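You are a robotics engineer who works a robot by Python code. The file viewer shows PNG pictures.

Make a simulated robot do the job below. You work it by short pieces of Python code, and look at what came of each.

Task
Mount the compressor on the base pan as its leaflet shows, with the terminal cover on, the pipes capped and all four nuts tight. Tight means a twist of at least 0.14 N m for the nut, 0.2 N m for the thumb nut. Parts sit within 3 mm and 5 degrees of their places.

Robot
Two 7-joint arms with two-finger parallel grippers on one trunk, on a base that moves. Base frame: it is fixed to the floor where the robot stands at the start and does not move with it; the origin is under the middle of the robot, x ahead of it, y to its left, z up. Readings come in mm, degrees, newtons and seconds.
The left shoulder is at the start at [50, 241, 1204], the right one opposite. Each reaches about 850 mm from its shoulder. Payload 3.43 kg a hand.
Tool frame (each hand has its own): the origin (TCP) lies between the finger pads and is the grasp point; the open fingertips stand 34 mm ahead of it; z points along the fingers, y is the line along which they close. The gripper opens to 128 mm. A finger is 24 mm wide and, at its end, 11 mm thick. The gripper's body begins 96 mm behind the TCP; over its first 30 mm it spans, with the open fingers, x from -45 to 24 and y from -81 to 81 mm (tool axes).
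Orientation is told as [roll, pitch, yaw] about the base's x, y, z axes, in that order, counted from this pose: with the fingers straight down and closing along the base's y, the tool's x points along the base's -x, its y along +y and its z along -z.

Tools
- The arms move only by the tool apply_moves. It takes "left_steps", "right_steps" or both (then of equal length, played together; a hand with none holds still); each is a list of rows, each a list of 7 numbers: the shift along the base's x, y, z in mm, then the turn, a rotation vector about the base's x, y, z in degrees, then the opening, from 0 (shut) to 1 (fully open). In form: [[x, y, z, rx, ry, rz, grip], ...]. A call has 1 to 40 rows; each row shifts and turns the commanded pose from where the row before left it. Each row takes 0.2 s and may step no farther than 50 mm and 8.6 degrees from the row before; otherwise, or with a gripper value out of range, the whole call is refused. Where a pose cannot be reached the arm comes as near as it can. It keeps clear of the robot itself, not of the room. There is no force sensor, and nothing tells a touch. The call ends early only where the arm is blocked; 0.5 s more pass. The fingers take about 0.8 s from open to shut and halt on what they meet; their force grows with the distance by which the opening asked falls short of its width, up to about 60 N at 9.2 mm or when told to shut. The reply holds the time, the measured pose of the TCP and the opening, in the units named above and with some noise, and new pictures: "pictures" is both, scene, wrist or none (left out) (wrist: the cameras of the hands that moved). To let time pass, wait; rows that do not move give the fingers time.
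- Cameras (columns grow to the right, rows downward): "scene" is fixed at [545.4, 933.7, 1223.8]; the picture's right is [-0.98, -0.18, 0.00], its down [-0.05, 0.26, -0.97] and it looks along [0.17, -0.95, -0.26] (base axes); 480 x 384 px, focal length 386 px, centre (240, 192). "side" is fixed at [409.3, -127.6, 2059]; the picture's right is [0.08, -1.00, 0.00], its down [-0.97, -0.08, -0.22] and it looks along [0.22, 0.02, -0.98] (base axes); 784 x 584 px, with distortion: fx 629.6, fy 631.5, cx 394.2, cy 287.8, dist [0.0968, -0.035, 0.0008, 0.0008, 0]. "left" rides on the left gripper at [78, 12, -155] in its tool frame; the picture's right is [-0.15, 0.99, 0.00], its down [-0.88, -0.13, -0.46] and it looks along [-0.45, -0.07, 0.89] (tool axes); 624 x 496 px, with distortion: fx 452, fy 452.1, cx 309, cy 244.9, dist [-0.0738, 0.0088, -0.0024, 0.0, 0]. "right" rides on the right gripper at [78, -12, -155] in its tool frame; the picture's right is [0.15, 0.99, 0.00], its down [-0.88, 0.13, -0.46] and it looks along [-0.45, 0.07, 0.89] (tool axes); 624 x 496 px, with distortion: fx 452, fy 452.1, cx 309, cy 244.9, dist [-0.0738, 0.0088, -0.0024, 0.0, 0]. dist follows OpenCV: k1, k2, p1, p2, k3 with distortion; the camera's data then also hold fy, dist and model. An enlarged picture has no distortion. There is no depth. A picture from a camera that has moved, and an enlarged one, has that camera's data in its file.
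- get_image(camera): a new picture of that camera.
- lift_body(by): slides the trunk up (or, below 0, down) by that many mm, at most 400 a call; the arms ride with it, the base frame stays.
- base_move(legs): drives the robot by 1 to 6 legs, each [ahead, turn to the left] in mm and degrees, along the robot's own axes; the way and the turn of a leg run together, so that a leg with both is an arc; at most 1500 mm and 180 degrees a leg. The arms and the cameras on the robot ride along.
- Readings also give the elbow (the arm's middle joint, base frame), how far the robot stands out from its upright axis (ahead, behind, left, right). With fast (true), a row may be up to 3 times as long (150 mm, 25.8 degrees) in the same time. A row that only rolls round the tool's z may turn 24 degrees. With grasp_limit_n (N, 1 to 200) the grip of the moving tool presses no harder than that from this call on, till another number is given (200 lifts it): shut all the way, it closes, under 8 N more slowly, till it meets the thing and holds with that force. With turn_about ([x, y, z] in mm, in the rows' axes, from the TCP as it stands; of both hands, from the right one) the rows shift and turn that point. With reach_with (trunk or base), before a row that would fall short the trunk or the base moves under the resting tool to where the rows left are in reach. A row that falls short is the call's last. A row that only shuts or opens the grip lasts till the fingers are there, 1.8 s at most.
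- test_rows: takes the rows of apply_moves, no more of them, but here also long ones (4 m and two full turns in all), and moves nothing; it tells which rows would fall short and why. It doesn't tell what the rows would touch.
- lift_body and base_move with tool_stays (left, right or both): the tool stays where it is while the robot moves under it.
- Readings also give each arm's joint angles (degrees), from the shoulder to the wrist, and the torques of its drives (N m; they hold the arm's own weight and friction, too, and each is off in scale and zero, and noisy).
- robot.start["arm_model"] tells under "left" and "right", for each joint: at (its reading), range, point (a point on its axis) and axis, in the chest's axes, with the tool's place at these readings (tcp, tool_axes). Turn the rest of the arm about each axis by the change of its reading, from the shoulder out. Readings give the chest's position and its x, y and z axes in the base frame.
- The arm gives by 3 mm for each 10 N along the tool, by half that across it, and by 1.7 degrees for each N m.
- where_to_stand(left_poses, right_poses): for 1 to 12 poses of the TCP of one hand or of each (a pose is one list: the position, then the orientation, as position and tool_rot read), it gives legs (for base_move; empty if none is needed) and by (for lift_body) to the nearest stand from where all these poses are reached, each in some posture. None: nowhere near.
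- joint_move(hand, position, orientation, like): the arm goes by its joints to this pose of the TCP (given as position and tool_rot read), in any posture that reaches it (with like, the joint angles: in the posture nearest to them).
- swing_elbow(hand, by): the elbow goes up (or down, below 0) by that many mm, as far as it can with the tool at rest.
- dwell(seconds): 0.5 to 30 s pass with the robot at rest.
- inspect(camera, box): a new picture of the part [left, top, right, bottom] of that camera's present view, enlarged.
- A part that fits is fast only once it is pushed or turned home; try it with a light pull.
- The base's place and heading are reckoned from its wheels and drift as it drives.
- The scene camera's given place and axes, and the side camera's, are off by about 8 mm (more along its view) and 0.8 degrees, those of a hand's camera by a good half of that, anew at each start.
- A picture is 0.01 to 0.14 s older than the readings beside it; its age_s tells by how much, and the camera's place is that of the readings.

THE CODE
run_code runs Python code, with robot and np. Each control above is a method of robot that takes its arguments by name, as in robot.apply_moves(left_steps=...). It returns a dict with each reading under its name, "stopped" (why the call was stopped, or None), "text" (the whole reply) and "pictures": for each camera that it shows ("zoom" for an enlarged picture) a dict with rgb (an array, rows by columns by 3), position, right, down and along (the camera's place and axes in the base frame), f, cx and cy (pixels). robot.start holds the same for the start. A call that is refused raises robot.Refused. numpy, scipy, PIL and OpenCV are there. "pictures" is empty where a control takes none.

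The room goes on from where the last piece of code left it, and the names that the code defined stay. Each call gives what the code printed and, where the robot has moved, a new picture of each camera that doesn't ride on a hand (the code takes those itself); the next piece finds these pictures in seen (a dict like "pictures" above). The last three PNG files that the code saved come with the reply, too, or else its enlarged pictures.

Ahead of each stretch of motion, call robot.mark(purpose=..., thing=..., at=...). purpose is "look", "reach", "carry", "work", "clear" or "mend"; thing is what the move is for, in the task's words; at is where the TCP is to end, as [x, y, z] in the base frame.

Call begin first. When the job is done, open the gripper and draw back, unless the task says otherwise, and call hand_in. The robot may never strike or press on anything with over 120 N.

Request:
begin()

```text
The code runs in /workdir/runs/start0.
time: 0.0
left_position: [433.8, 72.2, 1090.8]
left_tool_rot: [0.0, 0.0, 0.0]
left_finger_gap: 128.0
left_joint angles: [117.2, 23.4, -101.9, 96.0, 114.7, -87.1, 69.4]
left_joint torques: [12.61, 0.39, 5.97, -1.86, 0.1, -0.01, -0.05]
left_elbow: [311.1, 344.6, 1333.9]
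right_position: [382.6, -217.4, 1085.4]
right_tool_rot: [0.0, 0.0, 0.0]
right_finger_gap: 127.9
right_joint angles: [85.8, 49.3, -61.6, 116.7, -80.6, 113.6, -111.3]
right_joint torques: [11.4, 0.16, 5.44, -0.71, 0.01, 0.06, 0.0]
right_elbow: [267.5, -463.7, 1196.7]
trunk travel left (down, up): [-375.0, 26.0]
robot x, y, heading: [-0.7, 1.3, 0.1]
stands out: [480.0, 280.0, 409.0, 534.0]
chest position: [-0.2, 0.5, 1203.5]
chest axes: [[1.0, 0.0, 0.0], [0.0, 1.0, 0.0], [0.0, 0.0, 1.0]]
at 0 s; pictures: scene, side
```

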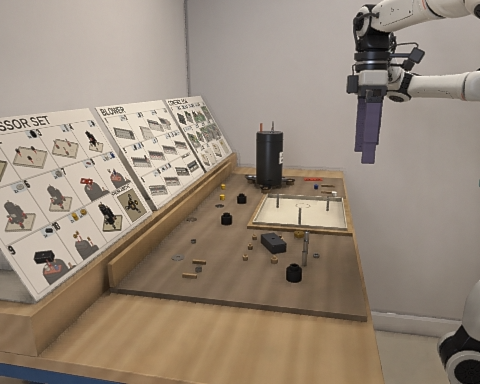

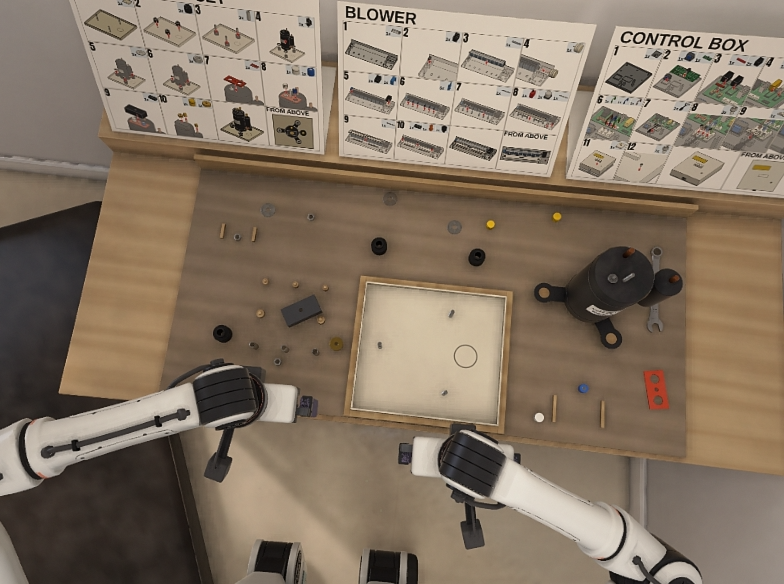

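```python
from PIL import Image
import cv2, json
def save(p,name):
    Image.fromarray(np.asarray(p['rgb']).astype(np.uint8)).save(name)
def insp(cam,box,name=None):
    r=robot.inspect(camera=cam,box=list(box))
    p=r['pictures']['zoom']
    if name: save(p,name)
    return p
p=insp('side',[70,0,330,160],'a.png')
print({k:v for k,v in p.items() if k!='rgb'},p['rgb'].shape)
p=insp('scene',[0,100,160,310],'b.png')
print(robot.start.keys())
print(robot.start['arm_model'])
print({k:{kk:vv for kk,vv in v.items() if kk!='rgb'} for k,v in robot.start['pictures'].items()})
```

```text
{'position': array([ 409.3, -127.6, 2059. ]), 'right': array([ 0.0811, -0.9967,  0.    ]), 'down': array([-0.973 , -0.0791, -0.2167]), 'along': array([ 0.216 ,  0.0176, -0.9762]), 'f': 1946.8, 'cx': 979.3, 'cy': 896.4, 'age_s': 0.092} (585, 784, 3)
dict_keys(['stopped', 'text', 'time', 'left_position', 'left_tool_rot', 'left_finger_gap', 'left_joint angles', 'left_joint torques', 'left_elbow', 'right_position', 'right_tool_rot', 'right_finger_gap', 'right_joint angles', 'right_joint torques', 'right_elbow', 'trunk travel left (down, up)', 'robot x, y, heading', 'stands out', 'chest position', 'chest axes', 'pictures', 'arm_model'])
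{'left': {'at': [117.23, 23.37, -101.92, 95.99, 114.68, -87.13, 69.38], 'range': [[-66.0, 170.0], [-23.0, 147.0], [-147.0, 147.0], [2.0, 144.0], [-164.0, 164.0], [-115.0, 115.0], [-172.0, 172.0]], 'point': [[50.0, 176.7, 0.0], [50.0, 241.1, 0.0], [125.9, 278.0, 39.1], [311.8, 346.2, 130.1], [362.8, 262.4, 133.6], [434.6, 71.8, 123.4], [434.6, 71.8, 68.4]], 'axis': [[0.0, -1.0, 0.0], [-0.4575, 0.0, 0.8892], [-0.8163, -0.3967, -0.42], [0.3748, 0.1897, -0.9075], [-0.3521, 0.9346, 0.0499], [-0.9358, -0.3525, 0.0], [0.0, 0.0001, 1.0]], 'slides': [False, False, False, False, False, False, False], 'tcp': [434.6, 71.7, -112.6], 'tool_axes': [[-1.0, -0.0003, 0.0], [-0.0003, 1.0, -0.0001], [0.0, -0.0001, -1.0]]}, 'right': {'at': [85.78, 49.25, -61.61, 116.72, -80.65, 113.64, -111.25], 'range': [[-66.0, 170.0], [-23.0, 147.0], [-147.0, 147.0], [2.0, 144.0], [-164.0, 164.0], [-115.0, 115.0], [-172.0, 172.0]], 'point': [[50.0, -176.8, 0.0], [50.0, -241.2, 0.0], [110.5, -311.6, -4.5], [265.8, -464.5, -6.4], [315.6, -390.9, 35.1], [383.4, -216.8, 117.0], [383.4, -216.8, 62.0]], 'axis': [[0.0, -1.0, 0.0], [-0.0736, 0.0, -0.9973], [0.651, -0.7576, -0.048], [-0.2945, -0.3104, 0.9039], [0.3323, 0.8535, 0.4013], [-0.932, 0.3625, 0.0006], [-0.0005, 0.0005, -1.0]], 'slides': [False, False, False, False, False, False, False], 'tcp': [383.3, -216.7, -119.0], 'tool_axes': [[-1.0, 0.0, 0.0005], [0.0, 1.0, 0.0005], [-0.0005, 0.0005, -1.0]]}}
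{'scene': {'position': array([ 545.4,  933.7, 1223.8]), 'right': array([-0.9839, -0.1789,  0.    ]), 'down': array([-0.0465,  0.2557, -0.9656]), 'along': array([ 0.1727, -0.9501, -0.2599]), 'f': 386.2, 'cx': 240.0, 'cy': 192.0, 'age_s': 0.102}, 'right': {'position': array([ 306.4, -227.4, 1238.8]), 'right': array([-0.1466,  0.9892,  0.0018]), 'down': array([0.8808, 0.1297, 0.4554]), 'along': array([ 0.4502,  0.0684, -0.8903]), 'f': 452.0, 'cx': 309.0, 'cy': 244.9, 'fy': 452.1, 'dist': array([-0.0738,  0.0088, -0.0024,  0.    ,  0.    ]), 'model': 'radial', 'age_s': 0.103}, 'left': {'position': array([ 356.4,   83.6, 1246.7]), 'right': array([1.466e-01, 9.892e-01, 5.000e-04]), 'down': array([ 0.8803, -0.1307,  0.4561]), 'along': array([ 0.4513, -0.0665, -0.8899]), 'f': 452.0, 'cx': 309.0, 'cy': 244.9, 'fy': 452.1, 'dist': array([-0.0738,  0.0088, -0.0024,  0.    ,  0.    ]), 'model': 'radial', 'age_s': 0.091}, 'side': {'position': array([ 409.3, -127.6, 2059. ]), 'right': array([ 0.0811, -0.9967,  0.    ]), 'down': array([-0.973 , -0.0791, -0.2167]), 'along': array([ 0.216 ,  0.0176, -0.9762]), 'f': 629.6, 'cx': 394.2, 'cy': 287.8, 'fy': 631.5, 'dist': array([ 0.0968, -0.035 ,  0.0008,  0.0008,  0.    ]), 'model': 'radial', 'age_s': 0.092}}
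at 0 s; pictures: a.png, b.png
```

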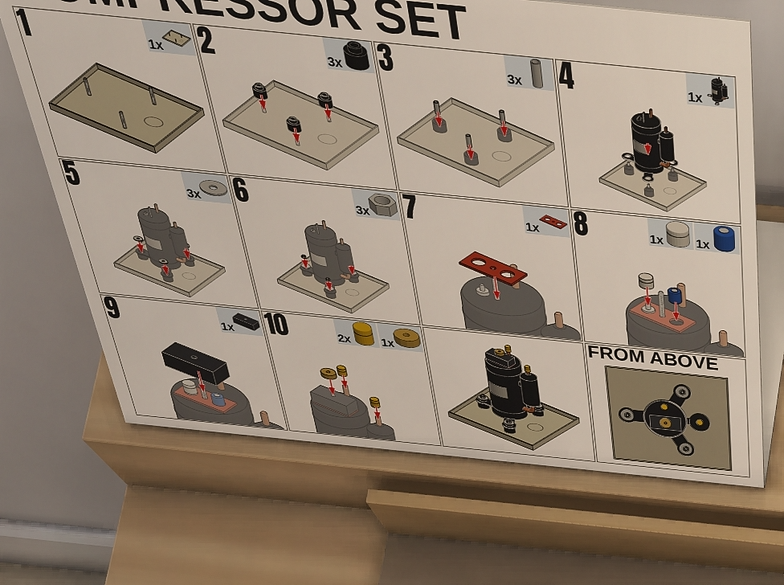

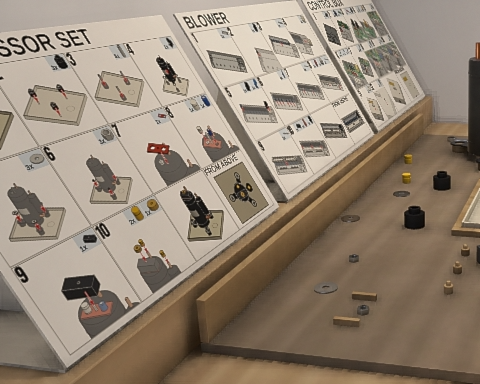

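```python
p=insp('side',[75,0,205,100],'a.png')
p=insp('side',[195,0,325,100],'b.png')
p=insp('side',[195,60,325,160],'c.png')
```

```text
at 0 s; pictures: a.png, b.png, c.png
```

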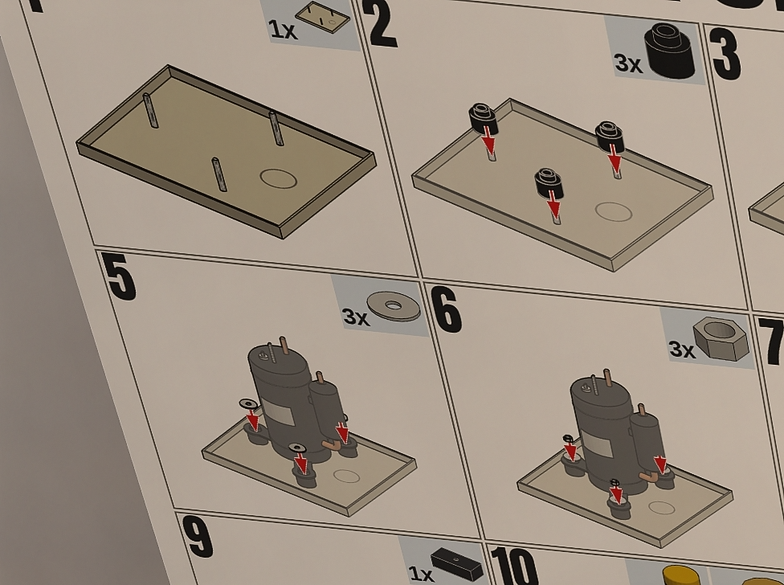

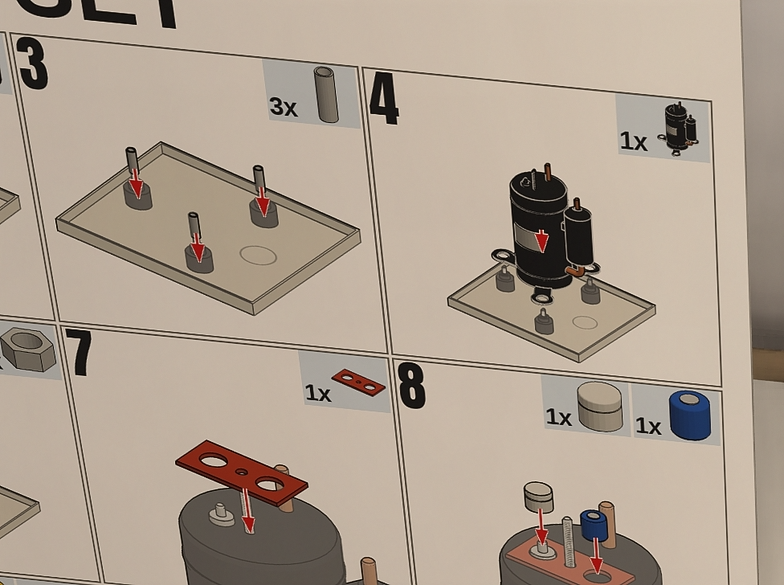

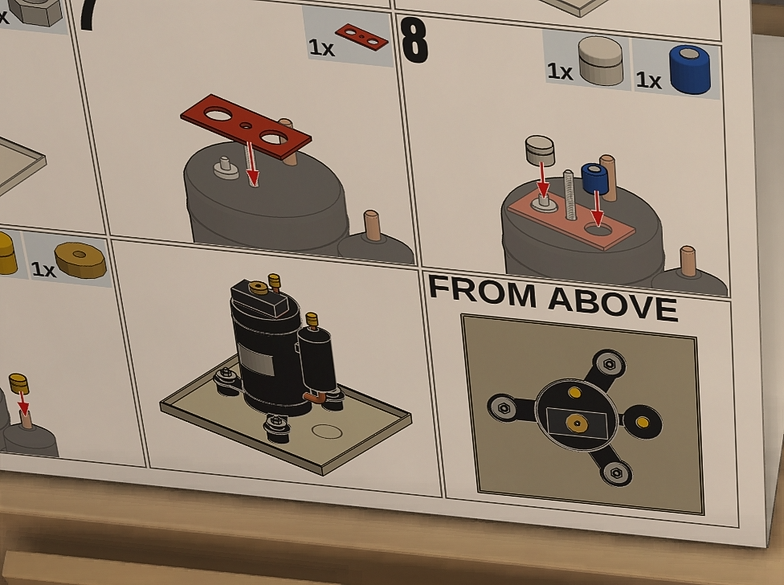

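```python
p=insp('side',[85,50,215,150],'a.png')
p=insp('side',[200,180,420,380],'b.png')
p=insp('side',[510,220,710,440],'c.png')
```

```text
at 0 s; pictures: a.png, b.png, c.png
```

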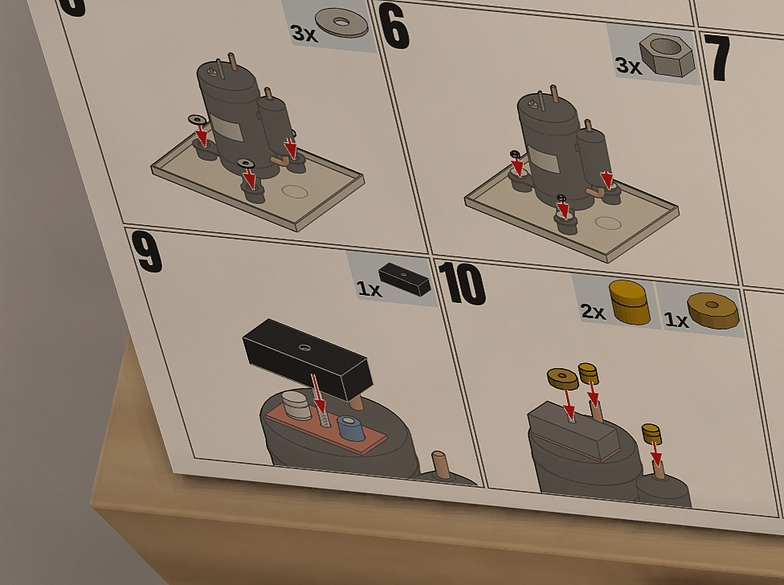

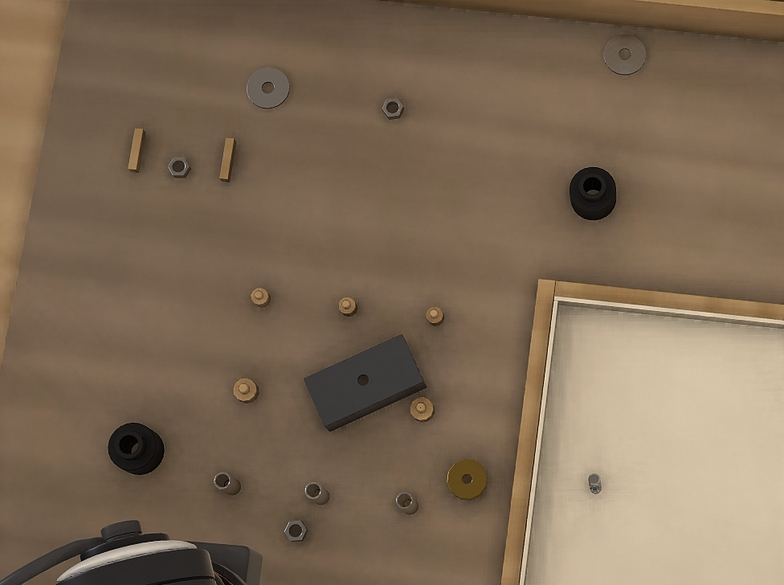

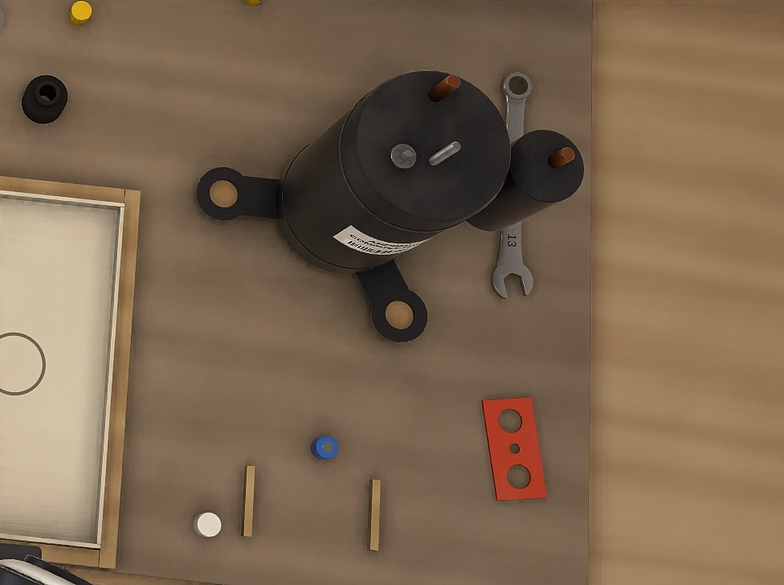

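```python
def img(cam,name=None):
    r=robot.get_image(camera=cam)
    p=r['pictures'][cam]
    if name: save(p,name)
    return p
L0=img('left','a.png');R0=img('right','b.png')
p=insp('scene',[160,110,370,300],'c.png')
```

```text
at 0 s; pictures: a.png, b.png, c.png
```

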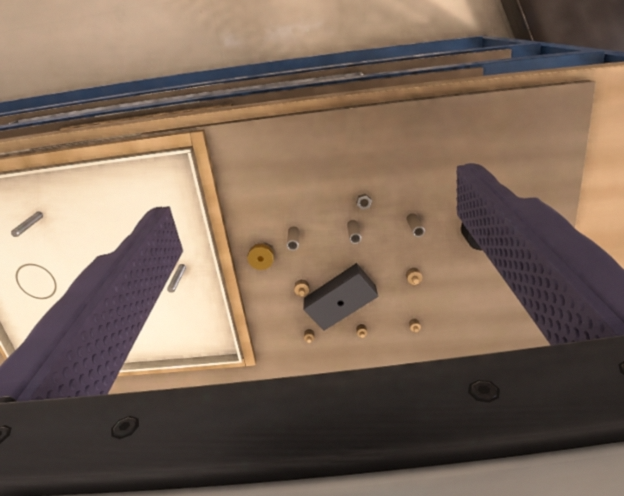

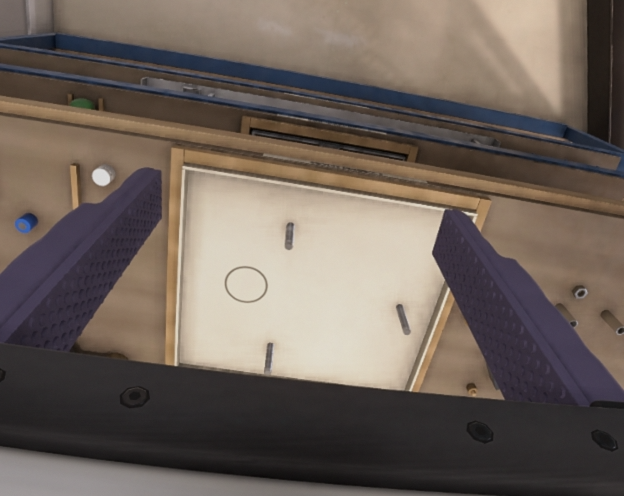

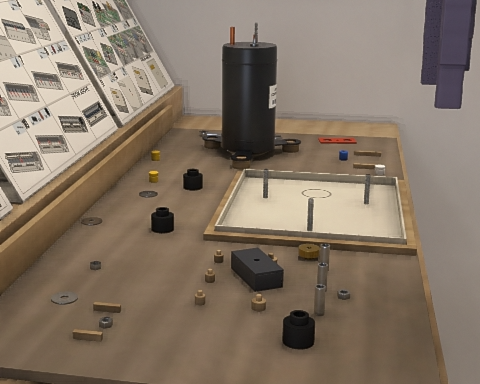

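```python
Z={}
Z['s1']=insp('side',[230,280,360,378],'a.png')
Z['s2']=insp('scene',[235,215,325,290],'b.png')
Z['s3']=insp('scene',[235,115,335,200],'c.png')
```

```text
at 0 s; pictures: a.png, b.png, c.png
```

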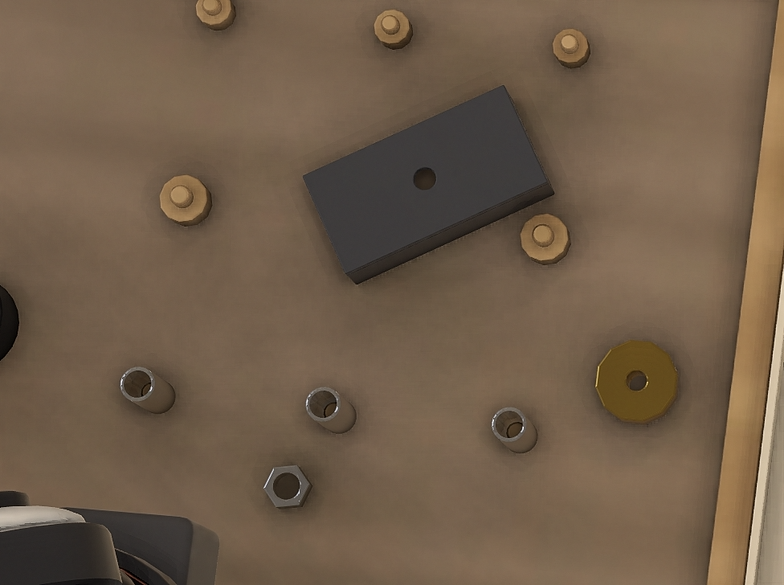

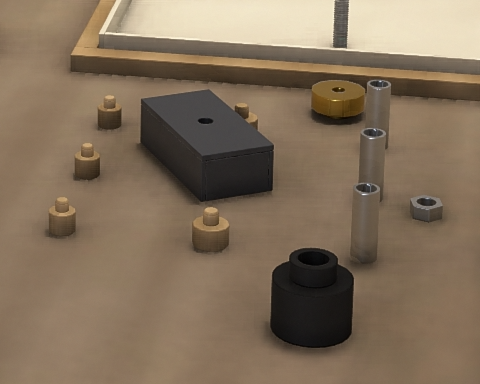

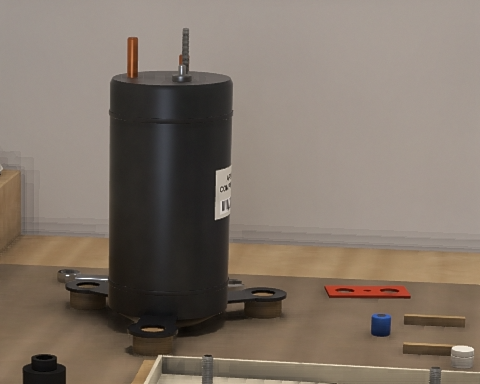

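```python
Z['s4']=insp('side',[565,235,695,333],'a.png')
Z['s5']=insp('side',[345,275,520,430],'b.png')
Z['s6']=insp('side',[530,350,680,440],'c.png')
```

```text
at 0 s; pictures: a.png, b.png, c.png
```

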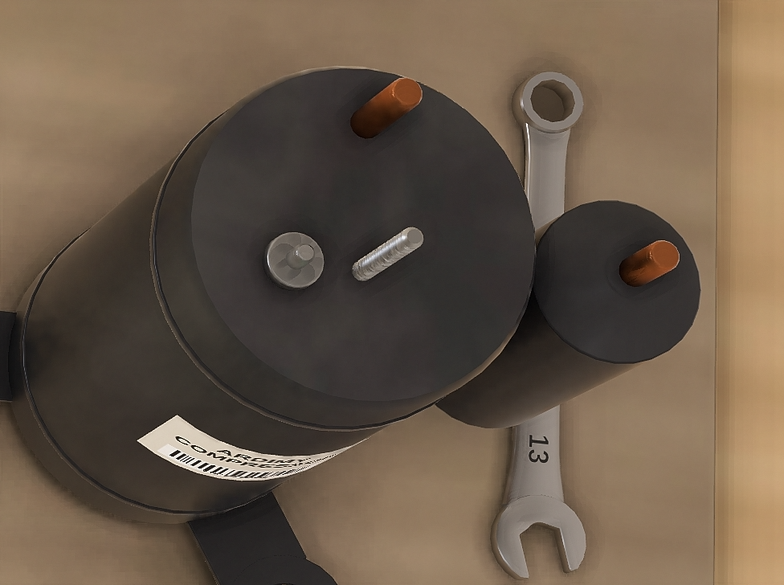

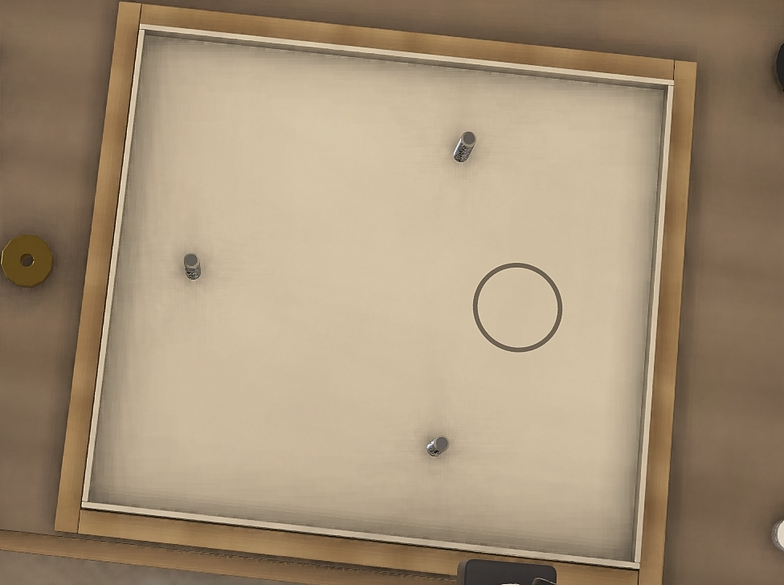

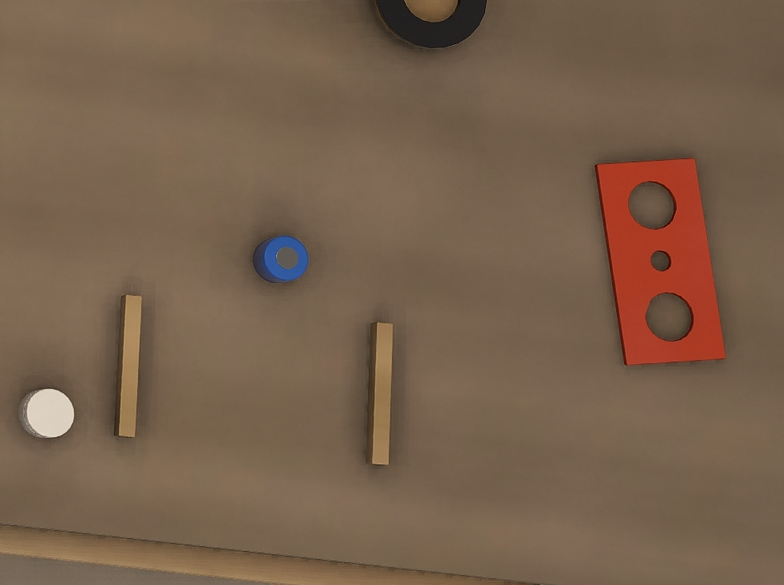

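```python
from scipy.spatial.transform import Rotation as Rot
from scipy.optimize import least_squares
def camR(p):
    R=np.array([p['right'],p['down'],p['along']],float).T
    u,s,vt=np.linalg.svd(R); return u@vt
def ray(p,uv):
    uv=np.array(uv,float)
    if 'dist' in p and p['dist'] is not None:
        K=np.array([[p['f'],0,p['cx']],[0,p.get('fy',p['f']),p['cy']],[0,0,1]])
        n=cv2.undistortPoints(uv.reshape(1,1,2),K,np.array(p['dist'],float)).ravel()
    else:
        n=np.array([(uv[0]-p['cx'])/p['f'],(uv[1]-p['cy'])/p['f']])
    d=camR(p)@np.array([n[0],n[1],1]); return np.array(p['position'],float),d/np.linalg.norm(d)
def onz(p,uv,z):
    o,d=ray(p,uv); return o+d*(z-o[2])/d[2]
def tri(obs):
    A=np.zeros((3,3));b=np.zeros(3);rs=[ray(p,uv) for p,uv in obs]
    for o,d in rs:
        M=np.eye(3)-np.outer(d,d);A+=M;b+=M@o
    X=np.linalg.solve(A,b)
    return X,[round(float(np.linalg.norm(np.cross(X-o,d))),1) for o,d in rs]
np.set_printoptions(precision=1,suppress=True,linewidth=160)
Z['l1']=insp('left',[235,180,445,350],'a.png')
Z['r1']=insp('right',[170,150,470,390],'b.png')
Z['c1']=insp('scene',[245,180,355,240],'c.png')
for k in ['l1','r1','c1']: print({kk:v for kk,v in Z[k].items() if kk!='rgb'},Z[k]['rgb'].shape)
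```

```text
{'position': array([ 356.4,   83.6, 1246.7]), 'right': array([0.1, 1. , 0. ]), 'down': array([ 0.9, -0.1,  0.5]), 'along': array([ 0.5, -0.1, -0.9]), 'f': 1307.7, 'cx': 220.6, 'cy': 188.6, 'age_s': 0.091} (497, 624, 3)
{'position': array([ 306.4, -227.4, 1238.8]), 'right': array([-0.1,  1. ,  0. ]), 'down': array([0.9, 0.1, 0.5]), 'along': array([ 0.5,  0.1, -0.9]), 'f': 920.2, 'cx': 288.7, 'cy': 195.0, 'age_s': 0.103} (497, 624, 3)
{'position': array([ 545.4,  933.7, 1223.8]), 'right': array([-1. , -0.2,  0. ]), 'down': array([-0. ,  0.3, -1. ]), 'along': array([ 0.2, -1. , -0.3]), 'f': 1685.0, 'cx': -21.8, 'cy': 113.5, 'age_s': 0.102} (384, 480, 3)
at 0 s; pictures: a.png, b.png, c.png
```

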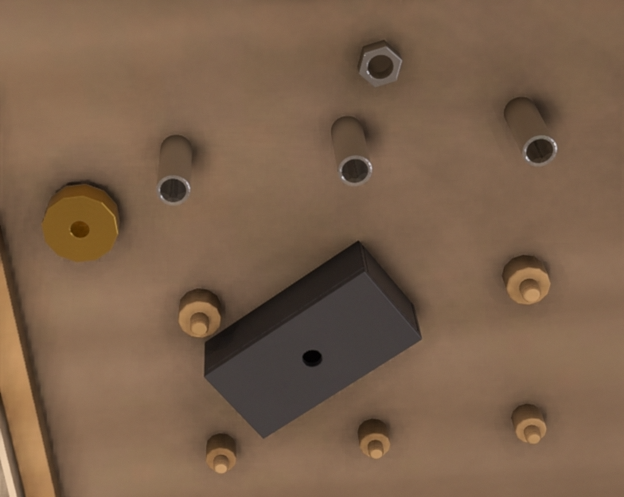

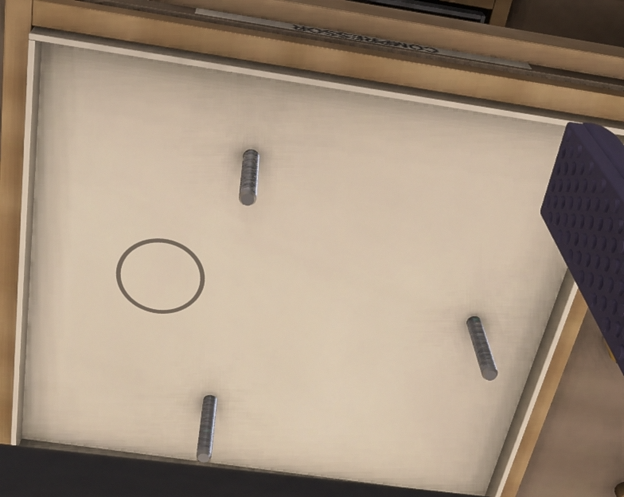

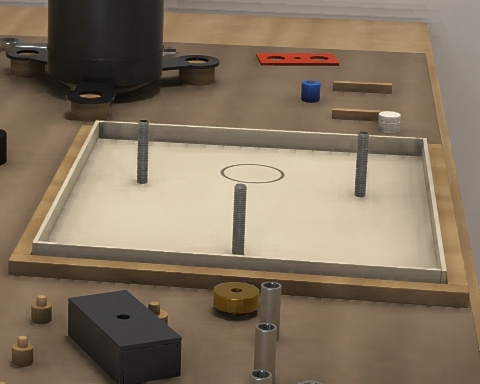

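```python
OBS={
'slL':[('s1',(137,384)),('l1',(540,149)),('s2',(366,188))],
'slM':[('s1',(323,404)),('l1',(355,170)),('s2',(372,133))],
'slR':[('s1',(508,425)),('l1',(174,189)),('s2',(378,85))],
'nut1':[('s1',(286,485)),('l1',(380,66)),('s2',(426,202))],
'thumb':[('s1',(637,380)),('l1',(79,229)),('s2',(338,90))],
'covH':[('s1',(424,179)),('l1',(312,358)),('s2',(205,121))],
'cov1':[('s1',(304,176)),('l1',(421,338)),('s2',(203,155))],
'cov2':[('s1',(505,86)),('l1',(264,437)),('s2',(141,98))],
'cov3':[('s1',(550,181)),('l1',(205,375)),('s2',(209,91))],
'cov4':[('s1',(347,271)),('l1',(366,272)),('s2',(273,145))],
'p1':[('s1',(181,195)),('l1',(532,294)),('s2',(211,210))],
'p2':[('s1',(542,235)),('l1',(199,327)),('s2',(241,105))],
'p3':[('s1',(392,22)),('l1',(376,451)),('s2',(87,146))],
'p4':[('s1',(569,41)),('l1',(221,467)),('s2',(109,98))],
'A':[('s5',(191,260)),('r1',(490,374)),('c1',(240,186))],
'B':[('s5',(468,138)),('r1',(204,456)),('c1',(143,121))],
'C':[('s5',(441,443)),('r1',(247,198)),('c1',(362,133))],
'ring':[('s5',(517.5,307.5)),('r1',(160.5,276)),('c1',(252,173))],
'blue':[('s6',(286,258)),('s3',(381,316))],
'white':[('s6',(50,412)),('s3',(462,349))],
'gask':[('s6',(661,261)),('s3',(367,290))],
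'cstud':[('s4',(412,238)),('s3',(185.5,29))],
'pipe1':[('s4',(406,93)),('s3',(132.5,38))],
'pipe2':[('s4',(665,255)),('s3',(182,56))],
}
for k,v in OBS.items():
    print(k,*tri([(Z[a],uv) for a,uv in v]))
```

```text
slL [542.8 152.2 882.7] [4.0, 3.6, 3.5]
slM [541.3  94.1 883.7] [4.8, 4.6, 3.7]
slR [539.5  36.5 884.3] [5.5, 5.7, 4.0]
nut1 [517.3 107.1 858.6] [4.5, 4.1, 2.6]
thumb [559.    0.1 866.1] [5.8, 6.3, 4.2]
covH [617.   72.5 874.2] [5.2, 5.1, 5.2]
cov1 [614.5 110.6 873.6] [4.7, 4.7, 4.7]
cov2 [649.4  50.8 874. ] [5.8, 6.3, 6.1]
cov3 [619.3  33.5 873.6] [5.9, 6.5, 5.1]
cov4 [584.9  93.9 874. ] [5.1, 5.2, 4.1]
p1 [606.8 150.5 865.9] [4.7, 4.2, 4.6]
p2 [603.1  34.4 867.9] [5.7, 6.0, 5.5]
p3 [669.2  90.6 864.4] [5.3, 5.8, 6.0]
p4 [667.5  32.8 865.6] [5.6, 6.3, 6.2]
A [560.1 -92.2 900.5] [4.4, 5.1, 5.4]
B [ 630.3 -220.2  903.1] [2.2, 6.8, 8.0]
C [ 481.4 -216.7  906.4] [2.6, 3.2, 3.9]
ring [ 554.3 -252.8  861.6] [1.8, 4.0, 5.4]
blue [ 513.6 -468.2  880.5] [2.7, 2.7]
white [ 454.1 -389.6  876.7] [1.8, 1.8]
gask [ 524.  -600.8  871.2] [2.8, 2.8]
cstud [ 675.5 -474.1 1106.6] [5.3, 5.3]
pipe1 [ 717.6 -475.4 1098.4] [5.9, 5.9]
pipe2 [ 684.9 -551.7 1077.5] [5.9, 5.9]
at 0 s; pictures: none, as the robot has not moved
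```

```python
np.set_printoptions(precision=2,suppress=True,linewidth=160)
for i in range(3):
    r=robot.get_image(camera='left')
    print(r.keys()); print(r['text'])
    p=r['pictures']['left']; print(p['position'],np.array(p['along'])*100)
r=robot.test_rows(left_steps=[[100,0,-200,0,0,0,1]]); print(r['text'])
```

```text
dict_keys(['stopped', 'text', 'taken', 'pictures'])
taken
[ 356.4   83.6 1246.7] [ 45.13  -6.65 -88.99]
dict_keys(['stopped', 'text', 'taken', 'pictures'])
taken
[ 356.4   83.6 1246.7] [ 45.13  -6.65 -88.99]
dict_keys(['stopped', 'text', 'taken', 'pictures'])
taken
[ 356.4   83.6 1246.7] [ 45.13  -6.65 -88.99]
every row is in reach
at 0 s; pictures: scene, side
```

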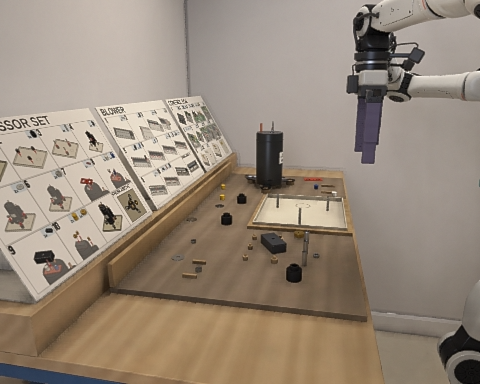

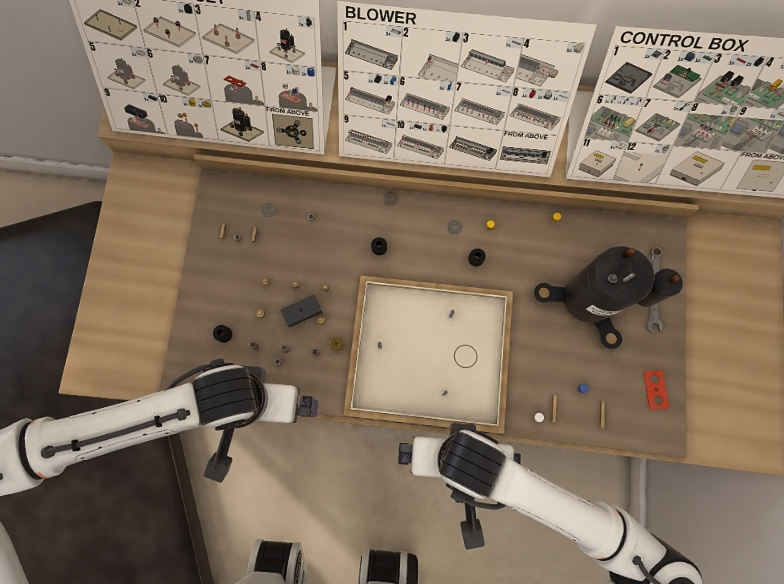

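```python
CAMOF={}
for k in Z: CAMOF[k]={'s1':'side','s2':'scene','s3':'scene','s4':'side','s5':'side','s6':'side','l1':'left','r1':'right','c1':'scene'}[k]
DEL={c:np.zeros(6) for c in ['side','scene','left','right']}
def corr(p,cam,D=None):
    d=(D or DEL)[cam]; R=camR(p)
    R2=R@Rot.from_rotvec(np.radians(d[3:])).as_matrix()
    q=dict(p); q['position']=np.array(p['position'],float)+R@d[:3]
    q['right'],q['down'],q['along']=R2[:,0],R2[:,1],R2[:,2]
    return q
def proj(p,X):
    X=np.atleast_2d(X); c=(X-np.array(p['position']))@camR(p)
    x=c[:,0]/c[:,2];y=c[:,1]/c[:,2]
    if 'dist' in p and p['dist'] is not None:
        k1,k2,p1,p2,k3=p['dist'];r2=x*x+y*y;s=1+k1*r2+k2*r2*r2+k3*r2**3
        x,y=x*s+2*p1*x*y+p2*(r2+2*x*x),y*s+p1*(r2+2*y*y)+2*p2*x*y
    return np.stack([p['f']*x+p['cx'],p.get('fy',p['f'])*y+p['cy']],1).squeeze()
def C(k): return corr(Z[k],CAMOF[k])
def shot(k,cam,box=None,name=None):
    p=insp(cam,box) if box is not None else img(cam)
    Z[k]=p;CAMOF[k]=cam
    if name: save(p,name)
    return p
SAMEZ=[['slL','slM','slR'],['cov1','cov2','cov3','cov4','covH'],['A','B','C'],['p3','p4']]
EXTRA=[]
PTS={}
BASEF={'side':629.6,'scene':386.2,'left':452,'right':452}
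def BA(verbose=True,pose_sig=(0.3,0.05)):
    global DEL,PTS
    cams=list(DEL);names=[n for n in OBS if len(OBS[n])>=2]
    # per-pose noise for hand pictures
    pk={}
    for n in names:
        for k,uv in OBS[n]:
            if CAMOF[k] in('left','right'): pk.setdefault((CAMOF[k],)+tuple(np.round(Z[k]['position'],1)),len(pk))
    X0=[PTS[n] if n in PTS else tri([(C(k),uv) for k,uv in OBS[n]])[0] for n in names]
    x0=np.concatenate([np.concatenate([DEL[c] for c in cams]),np.zeros(6*len(pk)),np.concatenate(X0)])
    by={}
    for i,n in enumerate(names):
        for k,uv in OBS[n]: by.setdefault(k,[]).append((i,uv))
    pre={}
    for k,l in by.items():
        p=Z[k];R=camR(p)
        nn=[]
        for i,uv in l:
            d=R.T@ray(p,uv)[1]; nn.append(d[:2]/d[2])
        sig=max(0.25/BASEF[CAMOF[k]],0.8/p['f'])
        j=pk.get((CAMOF[k],)+tuple(np.round(p['position'],1)))
        pre[k]=(np.array([i for i,_ in l]),np.array(nn),R,np.array(p['position'],float),sig,j,cams.index(CAMOF[k]))
    off=24+6*len(pk)
    def f(x,rep=False):
        P=x[off:].reshape(-1,3);res=[];out={}
        for k,(ii,nn,R,o,sig,j,ci) in pre.items():
            d=x[6*ci:6*ci+6].copy()
            if j is not None: d=d+x[24+6*j:30+6*j]
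            c=(P[ii]-o-R@d[:3])@(R@Rot.from_rotvec(np.radians(d[3:])).as_matrix())
            e=c[:,:2]/c[:,2:]-nn
            res.append((e/sig).ravel())
            if rep: out[k]={names[i]:round(float(np.linalg.norm(ee)*cc),1) for i,ee,cc in zip(ii,e,c[:,2])}
        if rep: return out
        for i,c in enumerate(cams):
            s=np.array([5,5,9,.5,.5,.5]) if c in('side','scene') else np.array([3,3,4,.3,.3,.3])
            res.append(x[6*i:6*i+6]/s)
        res.append((x[24:off].reshape(-1,6)/np.array([pose_sig[0]]*3+[pose_sig[1]]*3)).ravel())
        PP=dict(zip(names,P))
        for g in SAMEZ:
            zs=np.array([PP[n][2] for n in g if n in PP])
            if len(zs): res.append((zs-zs.mean())/0.2)
        for e in EXTRA: res.append(np.atleast_1d(e(PP)))
        return np.concatenate(res)
    s=least_squares(f,x0,loss='soft_l1',f_scale=2,x_scale='jac')
    DEL={c:s.x[6*i:6*i+6] for i,c in enumerate(cams)}
    PTS.update(dict(zip(names,s.x[off:].reshape(-1,3))))
    try:
        cov=np.linalg.inv(s.jac.T@s.jac);sd=np.sqrt(np.diag(cov))
    except Exception: sd=np.zeros(len(s.x))
    if verbose:
        print('cost',s.cost,len(s.fun))
        for i,c in enumerate(cams): print(c,DEL[c],'sd',sd[6*i:6*i+6])
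        if verbose==2:
            for k,v in f(s.x,True).items(): print(k,v)
        for i,n in enumerate(names): print(n,PTS[n],sd[off+3*i:off+3*i+3])
BA(2)
shot('s7','side',[205,190,335,288],'a.png');shot('s8','side',[365,180,505,285],'b.png');shot('c2','scene',[165,175,275,270],'c.png')
```

```text
cost 14.56642469718437 181
side [-0.38 -4.27 -4.09  0.27 -0.03 -0.17] sd [4.25 4.19 5.85 0.22 0.22 0.18]
scene [ 0.46  5.85  6.93 -0.92 -0.34  0.25] sd [3.63 4.25 6.46 0.21 0.19 0.22]
left [-1.69 -0.02  0.97 -0.03 -0.22  0.01] sd [2.49 2.25 2.86 0.23 0.25 0.19]
right [ 1.89 -0.01 -3.75 -0.06  0.04  0.06] sd [2.66 2.42 3.1  0.25 0.25 0.2 ]
s1 {'slL': 0.2, 'slM': 0.1, 'slR': 0.1, 'nut1': 0.3, 'thumb': 0.2, 'covH': 0.6, 'cov1': 0.2, 'cov2': 0.3, 'cov3': 0.9, 'cov4': 0.6, 'p1': 0.2, 'p2': 0.3, 'p3': 0.3, 'p4': 0.3}
l1 {'slL': 0.0, 'slM': 0.0, 'slR': 0.1, 'nut1': 0.1, 'thumb': 0.1, 'covH': 0.2, 'cov1': 0.1, 'cov2': 0.1, 'cov3': 0.2, 'cov4': 0.2, 'p1': 0.1, 'p2': 0.1, 'p3': 0.2, 'p4': 0.1}
s2 {'slL': 0.3, 'slM': 0.2, 'slR': 0.4, 'nut1': 0.2, 'thumb': 0.2, 'covH': 0.1, 'cov1': 0.4, 'cov2': 0.4, 'cov3': 0.8, 'cov4': 0.4, 'p1': 0.1, 'p2': 0.6, 'p3': 0.2, 'p4': 0.1}
s5 {'A': 0.0, 'B': 0.2, 'C': 0.2, 'ring': 0.2}
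r1 {'A': 0.0, 'B': 0.2, 'C': 0.1, 'ring': 0.1}
c1 {'A': 0.2, 'B': 0.5, 'C': 0.3, 'ring': 0.2}
s6 {'blue': 0.1, 'white': 0.1, 'gask': 0.1}
s3 {'blue': 0.3, 'white': 0.4, 'gask': 0.4, 'cstud': 0.1, 'pipe1': 0.0, 'pipe2': 0.9}
s4 {'cstud': 0.0, 'pipe1': 0.0, 'pipe2': 0.2}
slL [551.05 155.74 864.19] [2.64 2.86 3.87]
slM [549.8   95.92 864.16] [2.64 2.69 3.87]
slR [548.07  36.47 864.12] [2.66 2.61 3.87]
nut1 [525.3  109.13 838.77] [2.62 2.74 4.04]
thumb [568.17  -1.22 845.11] [2.79 2.65 4.06]
covH [626.96  73.41 855.18] [2.93 2.75 3.93]
cov1 [624.22 112.73 855.18] [2.9  2.82 3.93]
cov2 [659.74  51.34 855.15] [3.08 2.76 3.93]
cov3 [629.1   33.84 855.03] [2.96 2.71 3.94]
cov4 [594.2   95.81 855.13] [2.79 2.75 3.93]
p1 [616.   153.74 848.39] [2.86 2.93 3.95]
p2 [612.76  34.33 848.09] [2.92 2.7  4.02]
p3 [679.5   92.19 846.53] [3.15 2.86 4.01]
p4 [678.23  32.6  846.57] [3.17 2.78 4.02]
A [570.33 -85.86 881.56] [2.83 2.65 4.04]
B [ 643.15 -218.91  881.58] [3.29 2.99 4.05]
C [ 491.3  -215.64  881.57] [2.71 2.86 4.05]
ring [ 566.08 -253.22  836.72] [3.09 3.14 4.47]
blue [ 524.21 -477.92  847.16] [3.35 4.36 4.94]
white [ 463.41 -396.49  845.02] [3.04 3.85 4.76]
gask [ 535.63 -615.99  834.45] [3.69 5.41 5.39]
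cstud [ 689.01 -485.55 1076.32] [3.79 4.18 4.02]
pipe1 [ 731.9  -486.7  1068.48] [4.02 4.21 4.07]
pipe2 [ 698.88 -566.4  1045.34] [4.05 4.81 4.34]
at 0 s; pictures: a.png, b.png, c.png
```

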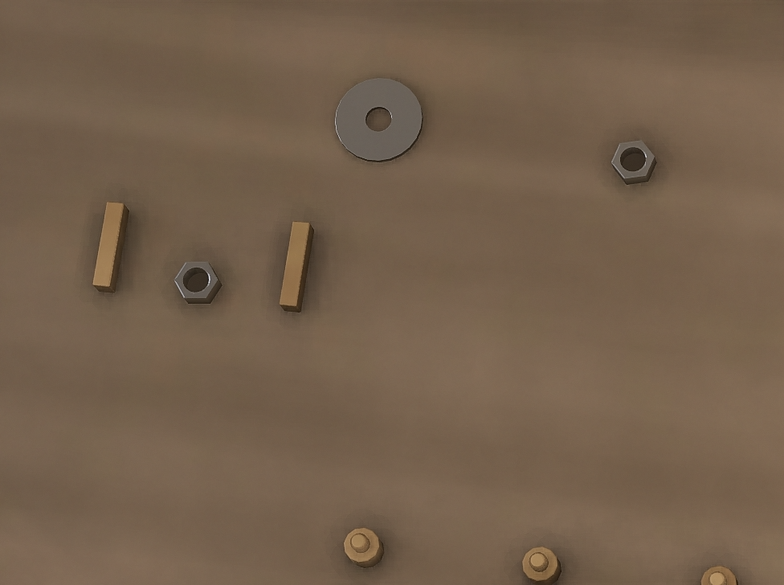

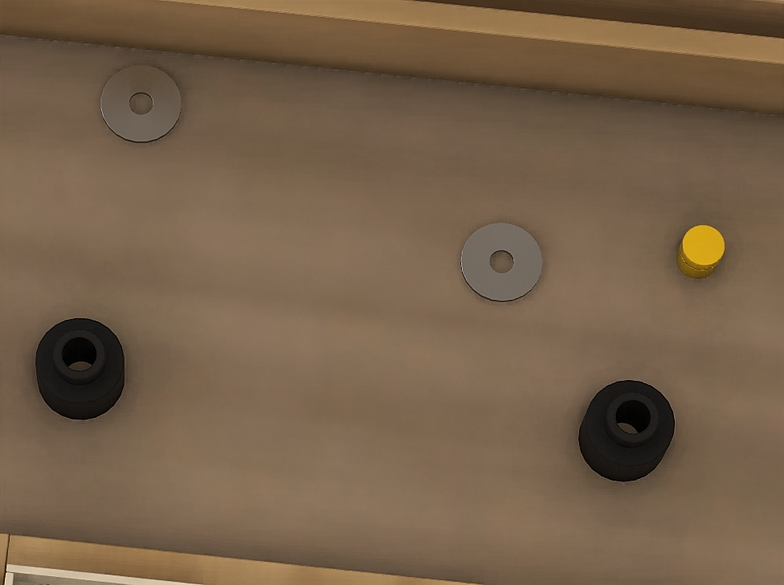

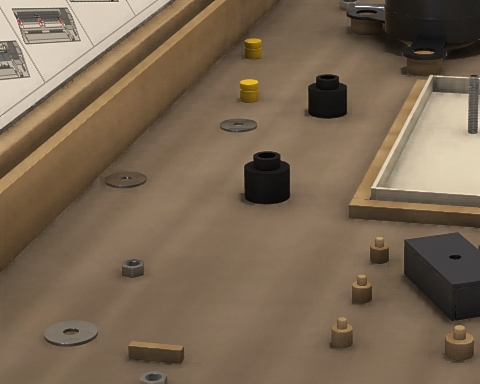

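```python
OBS.update({
'w1':[('s7',(378.5,119)),('c2',(71,331.5))],
'nut3':[('s7',(633,159.5)),('c2',(133,264.5))],
'nut2':[('s7',(196.5,279.5)),('c2',(153,377))],
'w2':[('s8',(141,103)),('c2',(126,178.5))],
'w3':[('s8',(501.5,261)),('c2',(238.5,124.5))],
'y1':[('s8',(703.5,245)),('c2',(249,83))],
'g2':[('s8',(79.5,354)),('c2',(266.5,157))],
'g3':[('s8',(632.5,416.5)),('c2',(327.5,78))],
})
SAMEZ+= [['w1','w2','w3'],['nut1','nut2','nut3'],['g1','g2','g3']]
shot('s9','side',[180,290,310,388],'a.png');shot('s10','side',[515,195,645,293],'b.png');shot('s11','side',[525,270,655,368],'c.png')
```

```text
at 0 s; pictures: a.png, b.png, c.png
```

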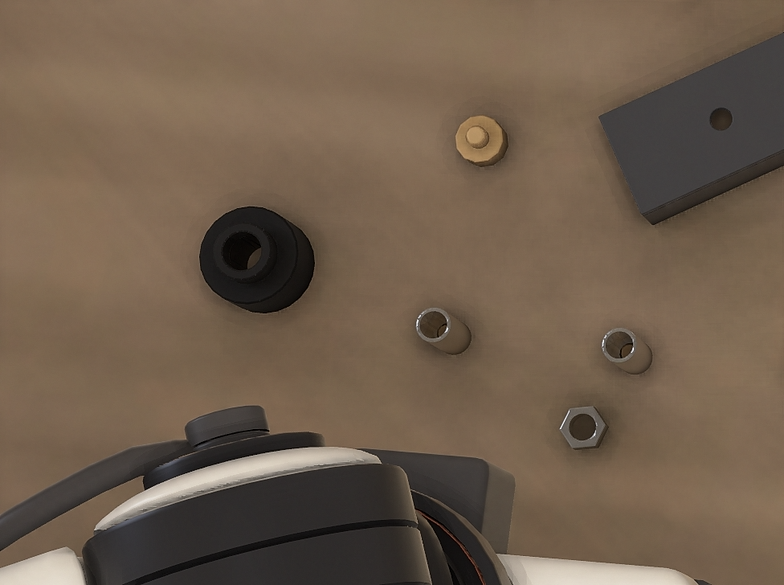

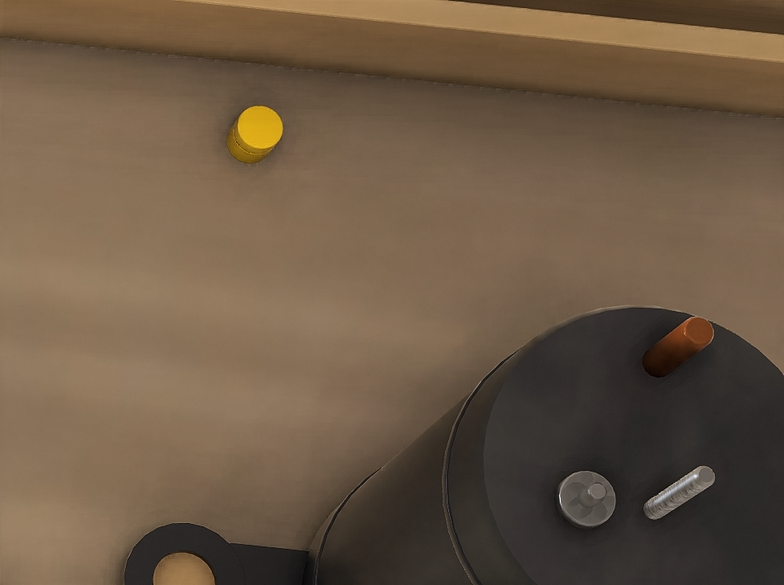

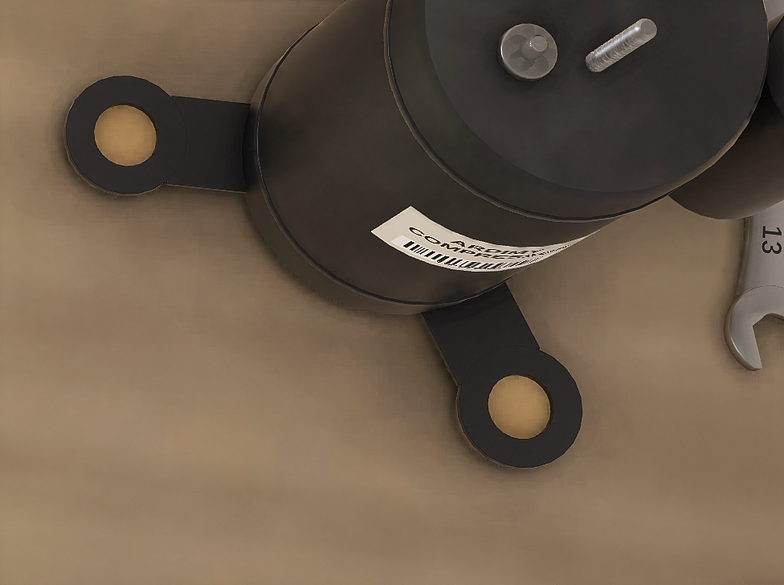

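```python
OBS.update({
'g1':[('s9',(242,251)),('s2',(313.5,258))],
'y2':[('s10',(260.5,127.5)),('c2',(253,42))],
'fA':[('s11',(125.5,135)),('s3',(151.5,328))],
'fC':[('s11',(520,406.5)),('s3',(263,293))],
'term':[('s4',(303,253)),('s3',(182,66))],
})
SAMEZ+= [['y1','y2'],['fA','fC']]
BA()
def dia(k,a,b,z): return np.linalg.norm(onz(C(k),a,z)-onz(C(k),b,z))
P=PTS
print('washer',dia('s7',(335,119),(423,119),P['w1'][2]),dia('s7',(365,119),(392,119),P['w1'][2]))
print('nut',dia('s7',(611,160),(655,160),P['nut3'][2]),dia('s7',(620,160),(646,160),P['nut3'][2]))
print('grom',dia('s8',(36,370),(125,370),P['g2'][2]-8),dia('s8',(54,354),(105,354),P['g2'][2]),dia('s8',(62,354),(97,354),P['g2'][2]))
print('sleeve',dia('s1',(306,404),(340,404),P['slM'][2]),dia('s1',(310,404),(336,404),P['slM'][2]))
print('thumb',dia('s1',(595,380),(679,380),P['thumb'][2]),dia('s1',(626,380),(648,380),P['thumb'][2]))
print('foot',dia('s11',(94,135),(157,135),P['fA'][2]),dia('s11',(457,406),(582,406),P['fA'][2]))
print('yellow',dia('s8',(682,245),(725,245),P['y1'][2]),'white',dia('s6',(26,412),(74,412),P['white'][2]),'blue',dia('s6',(263,258),(308,258),P['blue'][2]))
for nm,uv in [('stud base',(185,76)),('pipe base',(132.5,77))]:
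    pass
print('comp top',tri([(C('s4'),(362,273)),(C('s3'),(185.5,75))]),tri([(C('s4'),(367,122)),(C('s3'),(132.5,77))]))
for n in 'ABC': print(n,[np.linalg.norm(P[n]-P[m]) for m in 'ABC'])
print(np.linalg.norm(P['fA']-P['fC']))
```

```text
cost 16.19193728215689 246
side [-0.11 -3.52 -4.15  0.31 -0.04 -0.17] sd [3.89 3.45 5.76 0.15 0.2  0.18]
scene [ 0.44  8.27  8.06 -0.74 -0.32  0.26] sd [3.59 3.68 6.32 0.09 0.18 0.12]
left [-1.64  0.14  0.61 -0.04 -0.24 -0.  ] sd [2.46 2.25 2.87 0.22 0.25 0.19]
right [ 1.92  0.25 -4.18 -0.09  0.04  0.05] sd [2.64 2.39 3.08 0.25 0.25 0.2 ]
slL [551.09 155.65 864.59] [2.48 2.79 3.97]
slM [549.84  95.83 864.57] [2.49 2.63 3.97]
slR [548.11  36.37 864.54] [2.51 2.55 3.97]
nut1 [525.32 109.03 839.28] [2.43 2.67 4.1 ]
thumb [568.13  -1.29 845.76] [2.62 2.58 4.11]
covH [626.92  73.31 855.73] [2.76 2.68 4.01]
cov1 [624.18 112.62 855.73] [2.74 2.76 4.01]
cov2 [659.68  51.24 855.71] [2.91 2.69 4.01]
cov3 [629.05  33.75 855.59] [2.79 2.65 4.01]
cov4 [594.18  95.71 855.68] [2.63 2.69 4.01]
p1 [616.01 153.64 848.82] [2.7  2.87 4.05]
p2 [612.71  34.24 848.72] [2.75 2.63 4.08]
p3 [679.39  92.08 847.17] [2.98 2.79 4.07]
p4 [678.13  32.51 847.22] [3.01 2.71 4.08]
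A [570.24 -85.92 882.6 ] [2.69 2.6  3.93]
B [ 642.98 -218.85  882.65] [3.13 2.94 3.93]
C [ 491.28 -215.59  882.63] [2.58 2.82 3.93]
ring [ 565.95 -253.1   838.04] [2.92 3.09 4.26]
blue [ 524.07 -477.31  849.21] [3.19 4.24 4.36]
white [ 463.39 -396.09  846.76] [2.9  3.77 4.33]
gask [ 535.42 -614.93  837.  ] [3.52 5.18 4.54]
cstud [ 688.44 -484.98 1078.07] [3.66 4.05 3.4 ]
pipe1 [ 731.26 -486.14 1070.26] [3.86 4.08 3.42]
pipe2 [ 698.23 -565.57 1047.4 ] [3.89 4.61 3.56]
w1 [831.71 167.79 835.45] [3.7  3.18 4.15]
nut3 [823.14  78.52 839.28] [3.7  2.97 4.1 ]
nut2 [768.34 220.81 839.32] [3.36 3.26 4.1 ]
w2 [877.3  -79.18 835.47] [4.13 2.97 4.15]
w3 [ 827.44 -215.61  835.46] [4.02 3.17 4.15]
y1 [ 835.28 -287.14  848.41] [4.19 3.41 4.2 ]
g2 [771.16 -66.45 862.74] [3.53 2.79 4.  ]
g3 [ 764.53 -263.45  862.79] [3.75 3.23 4.  ]
g1 [569.75 220.33 862.8 ] [2.54 3.04 4.  ]
y2 [ 862.14 -419.03  848.4 ] [4.56 4.04 4.2 ]
fA [ 701.93 -397.47  852.42] [3.71 3.82 4.24]
fC [ 622.83 -526.82  852.42] [3.61 4.54 4.25]
term [ 689.16 -465.   1051.01] [3.63 3.96 3.47]
washer 30.179497685537065 9.259618776799128
nut 15.004518032867596 8.866306110329917
grom 31.77454449089272 18.106400022891652 12.425960800022105
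sleeve 10.840412521565039 8.289727222372946
thumb 27.240588308183465 7.1344397949969105
foot 20.60597518435026 40.23086823314483
yellow 15.559136348483975 white 16.92102237209013 blue 15.989685317717143
comp top (array([ 687.67, -484.51, 1041.42]), [0.1, 0.1]) (array([ 731.51, -486.57, 1038.98]), [0.4, 0.4])
A [np.float64(0.0), np.float64(151.53686733328547), np.float64(151.81975829190185)]
B [np.float64(151.53686733328547), np.float64(0.0), np.float64(151.74150139146172)]
C [np.float64(151.81975829190185), np.float64(151.74150139146172), np.float64(0.0)]
151.62033738357266
at 0 s; pictures: none, as the robot has not moved
```

```python
shot('c3','scene',[330,200,480,384],'a.png');shot('s12','side',[200,400,480,584],'b.png');shot('r2','right',[0,0,624,240],'c.png')
for uv in [(60,393),(350,418),(500,437),(780,474)]: print('edge',onz(corr(seen['side'],'side'),uv,828))
for uv in [(110,150),(200,160),(690,208)]: print('back',onz(corr(seen['side'],'side'),uv,850))
for z in [150,300,450,600]: print('base',z,onz(corr(seen['side'],'side'),(388,550),z),onz(corr(seen['side'],'side'),(277,541),z))
Lp=[[570,220,880,0,0,0],[832,168,868,0,0,0],[877,-79,868,0,0,0],[570,-86,900,0,0,0],[525,109,868,0,0,0]]
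Rp=[[491,-215,900,0,0,0],[862,-419,870,0,0,0],[827,-215,868,0,0,0],[535,-615,868,0,0,0],[463,-396,870,0,0,0],[702,-485,1040,0,0,90]]
print(robot.where_to_stand(left_poses=Lp,right_poses=Rp)['text'])
print(robot.where_to_stand(left_poses=Lp)['text'])
print(robot.where_to_stand(right_poses=Rp)['text'])
```

```text
edge [436.19 510.43 828.  ]
edge [431.15 -40.61 828.  ]
edge [ 420.98 -327.58  828.  ]
edge [ 405.63 -833.55  828.  ]
back [924.77 497.36 850.  ]
back [920.57 315.04 850.  ]
back [ 899.02 -677.59  850.  ]
base 150 [  94.63 -136.21  150.  ] [ 93.04 176.97 150.  ]
base 300 [ 119.49 -135.51  300.  ] [118.02 153.12 300.  ]
base 450 [ 144.35 -134.81  450.  ] [143.01 129.28 450.  ]
base 600 [ 169.22 -134.11  600.  ] [168.   105.43 600.  ]
legs: None
by: None
legs: [[0.0, -45.0], [106.1, 0.0], [0.0, -15.0]]
by: -100.0
legs: None
by: None
at 0 s; pictures: scene, side, a.png, b.png, c.png
```

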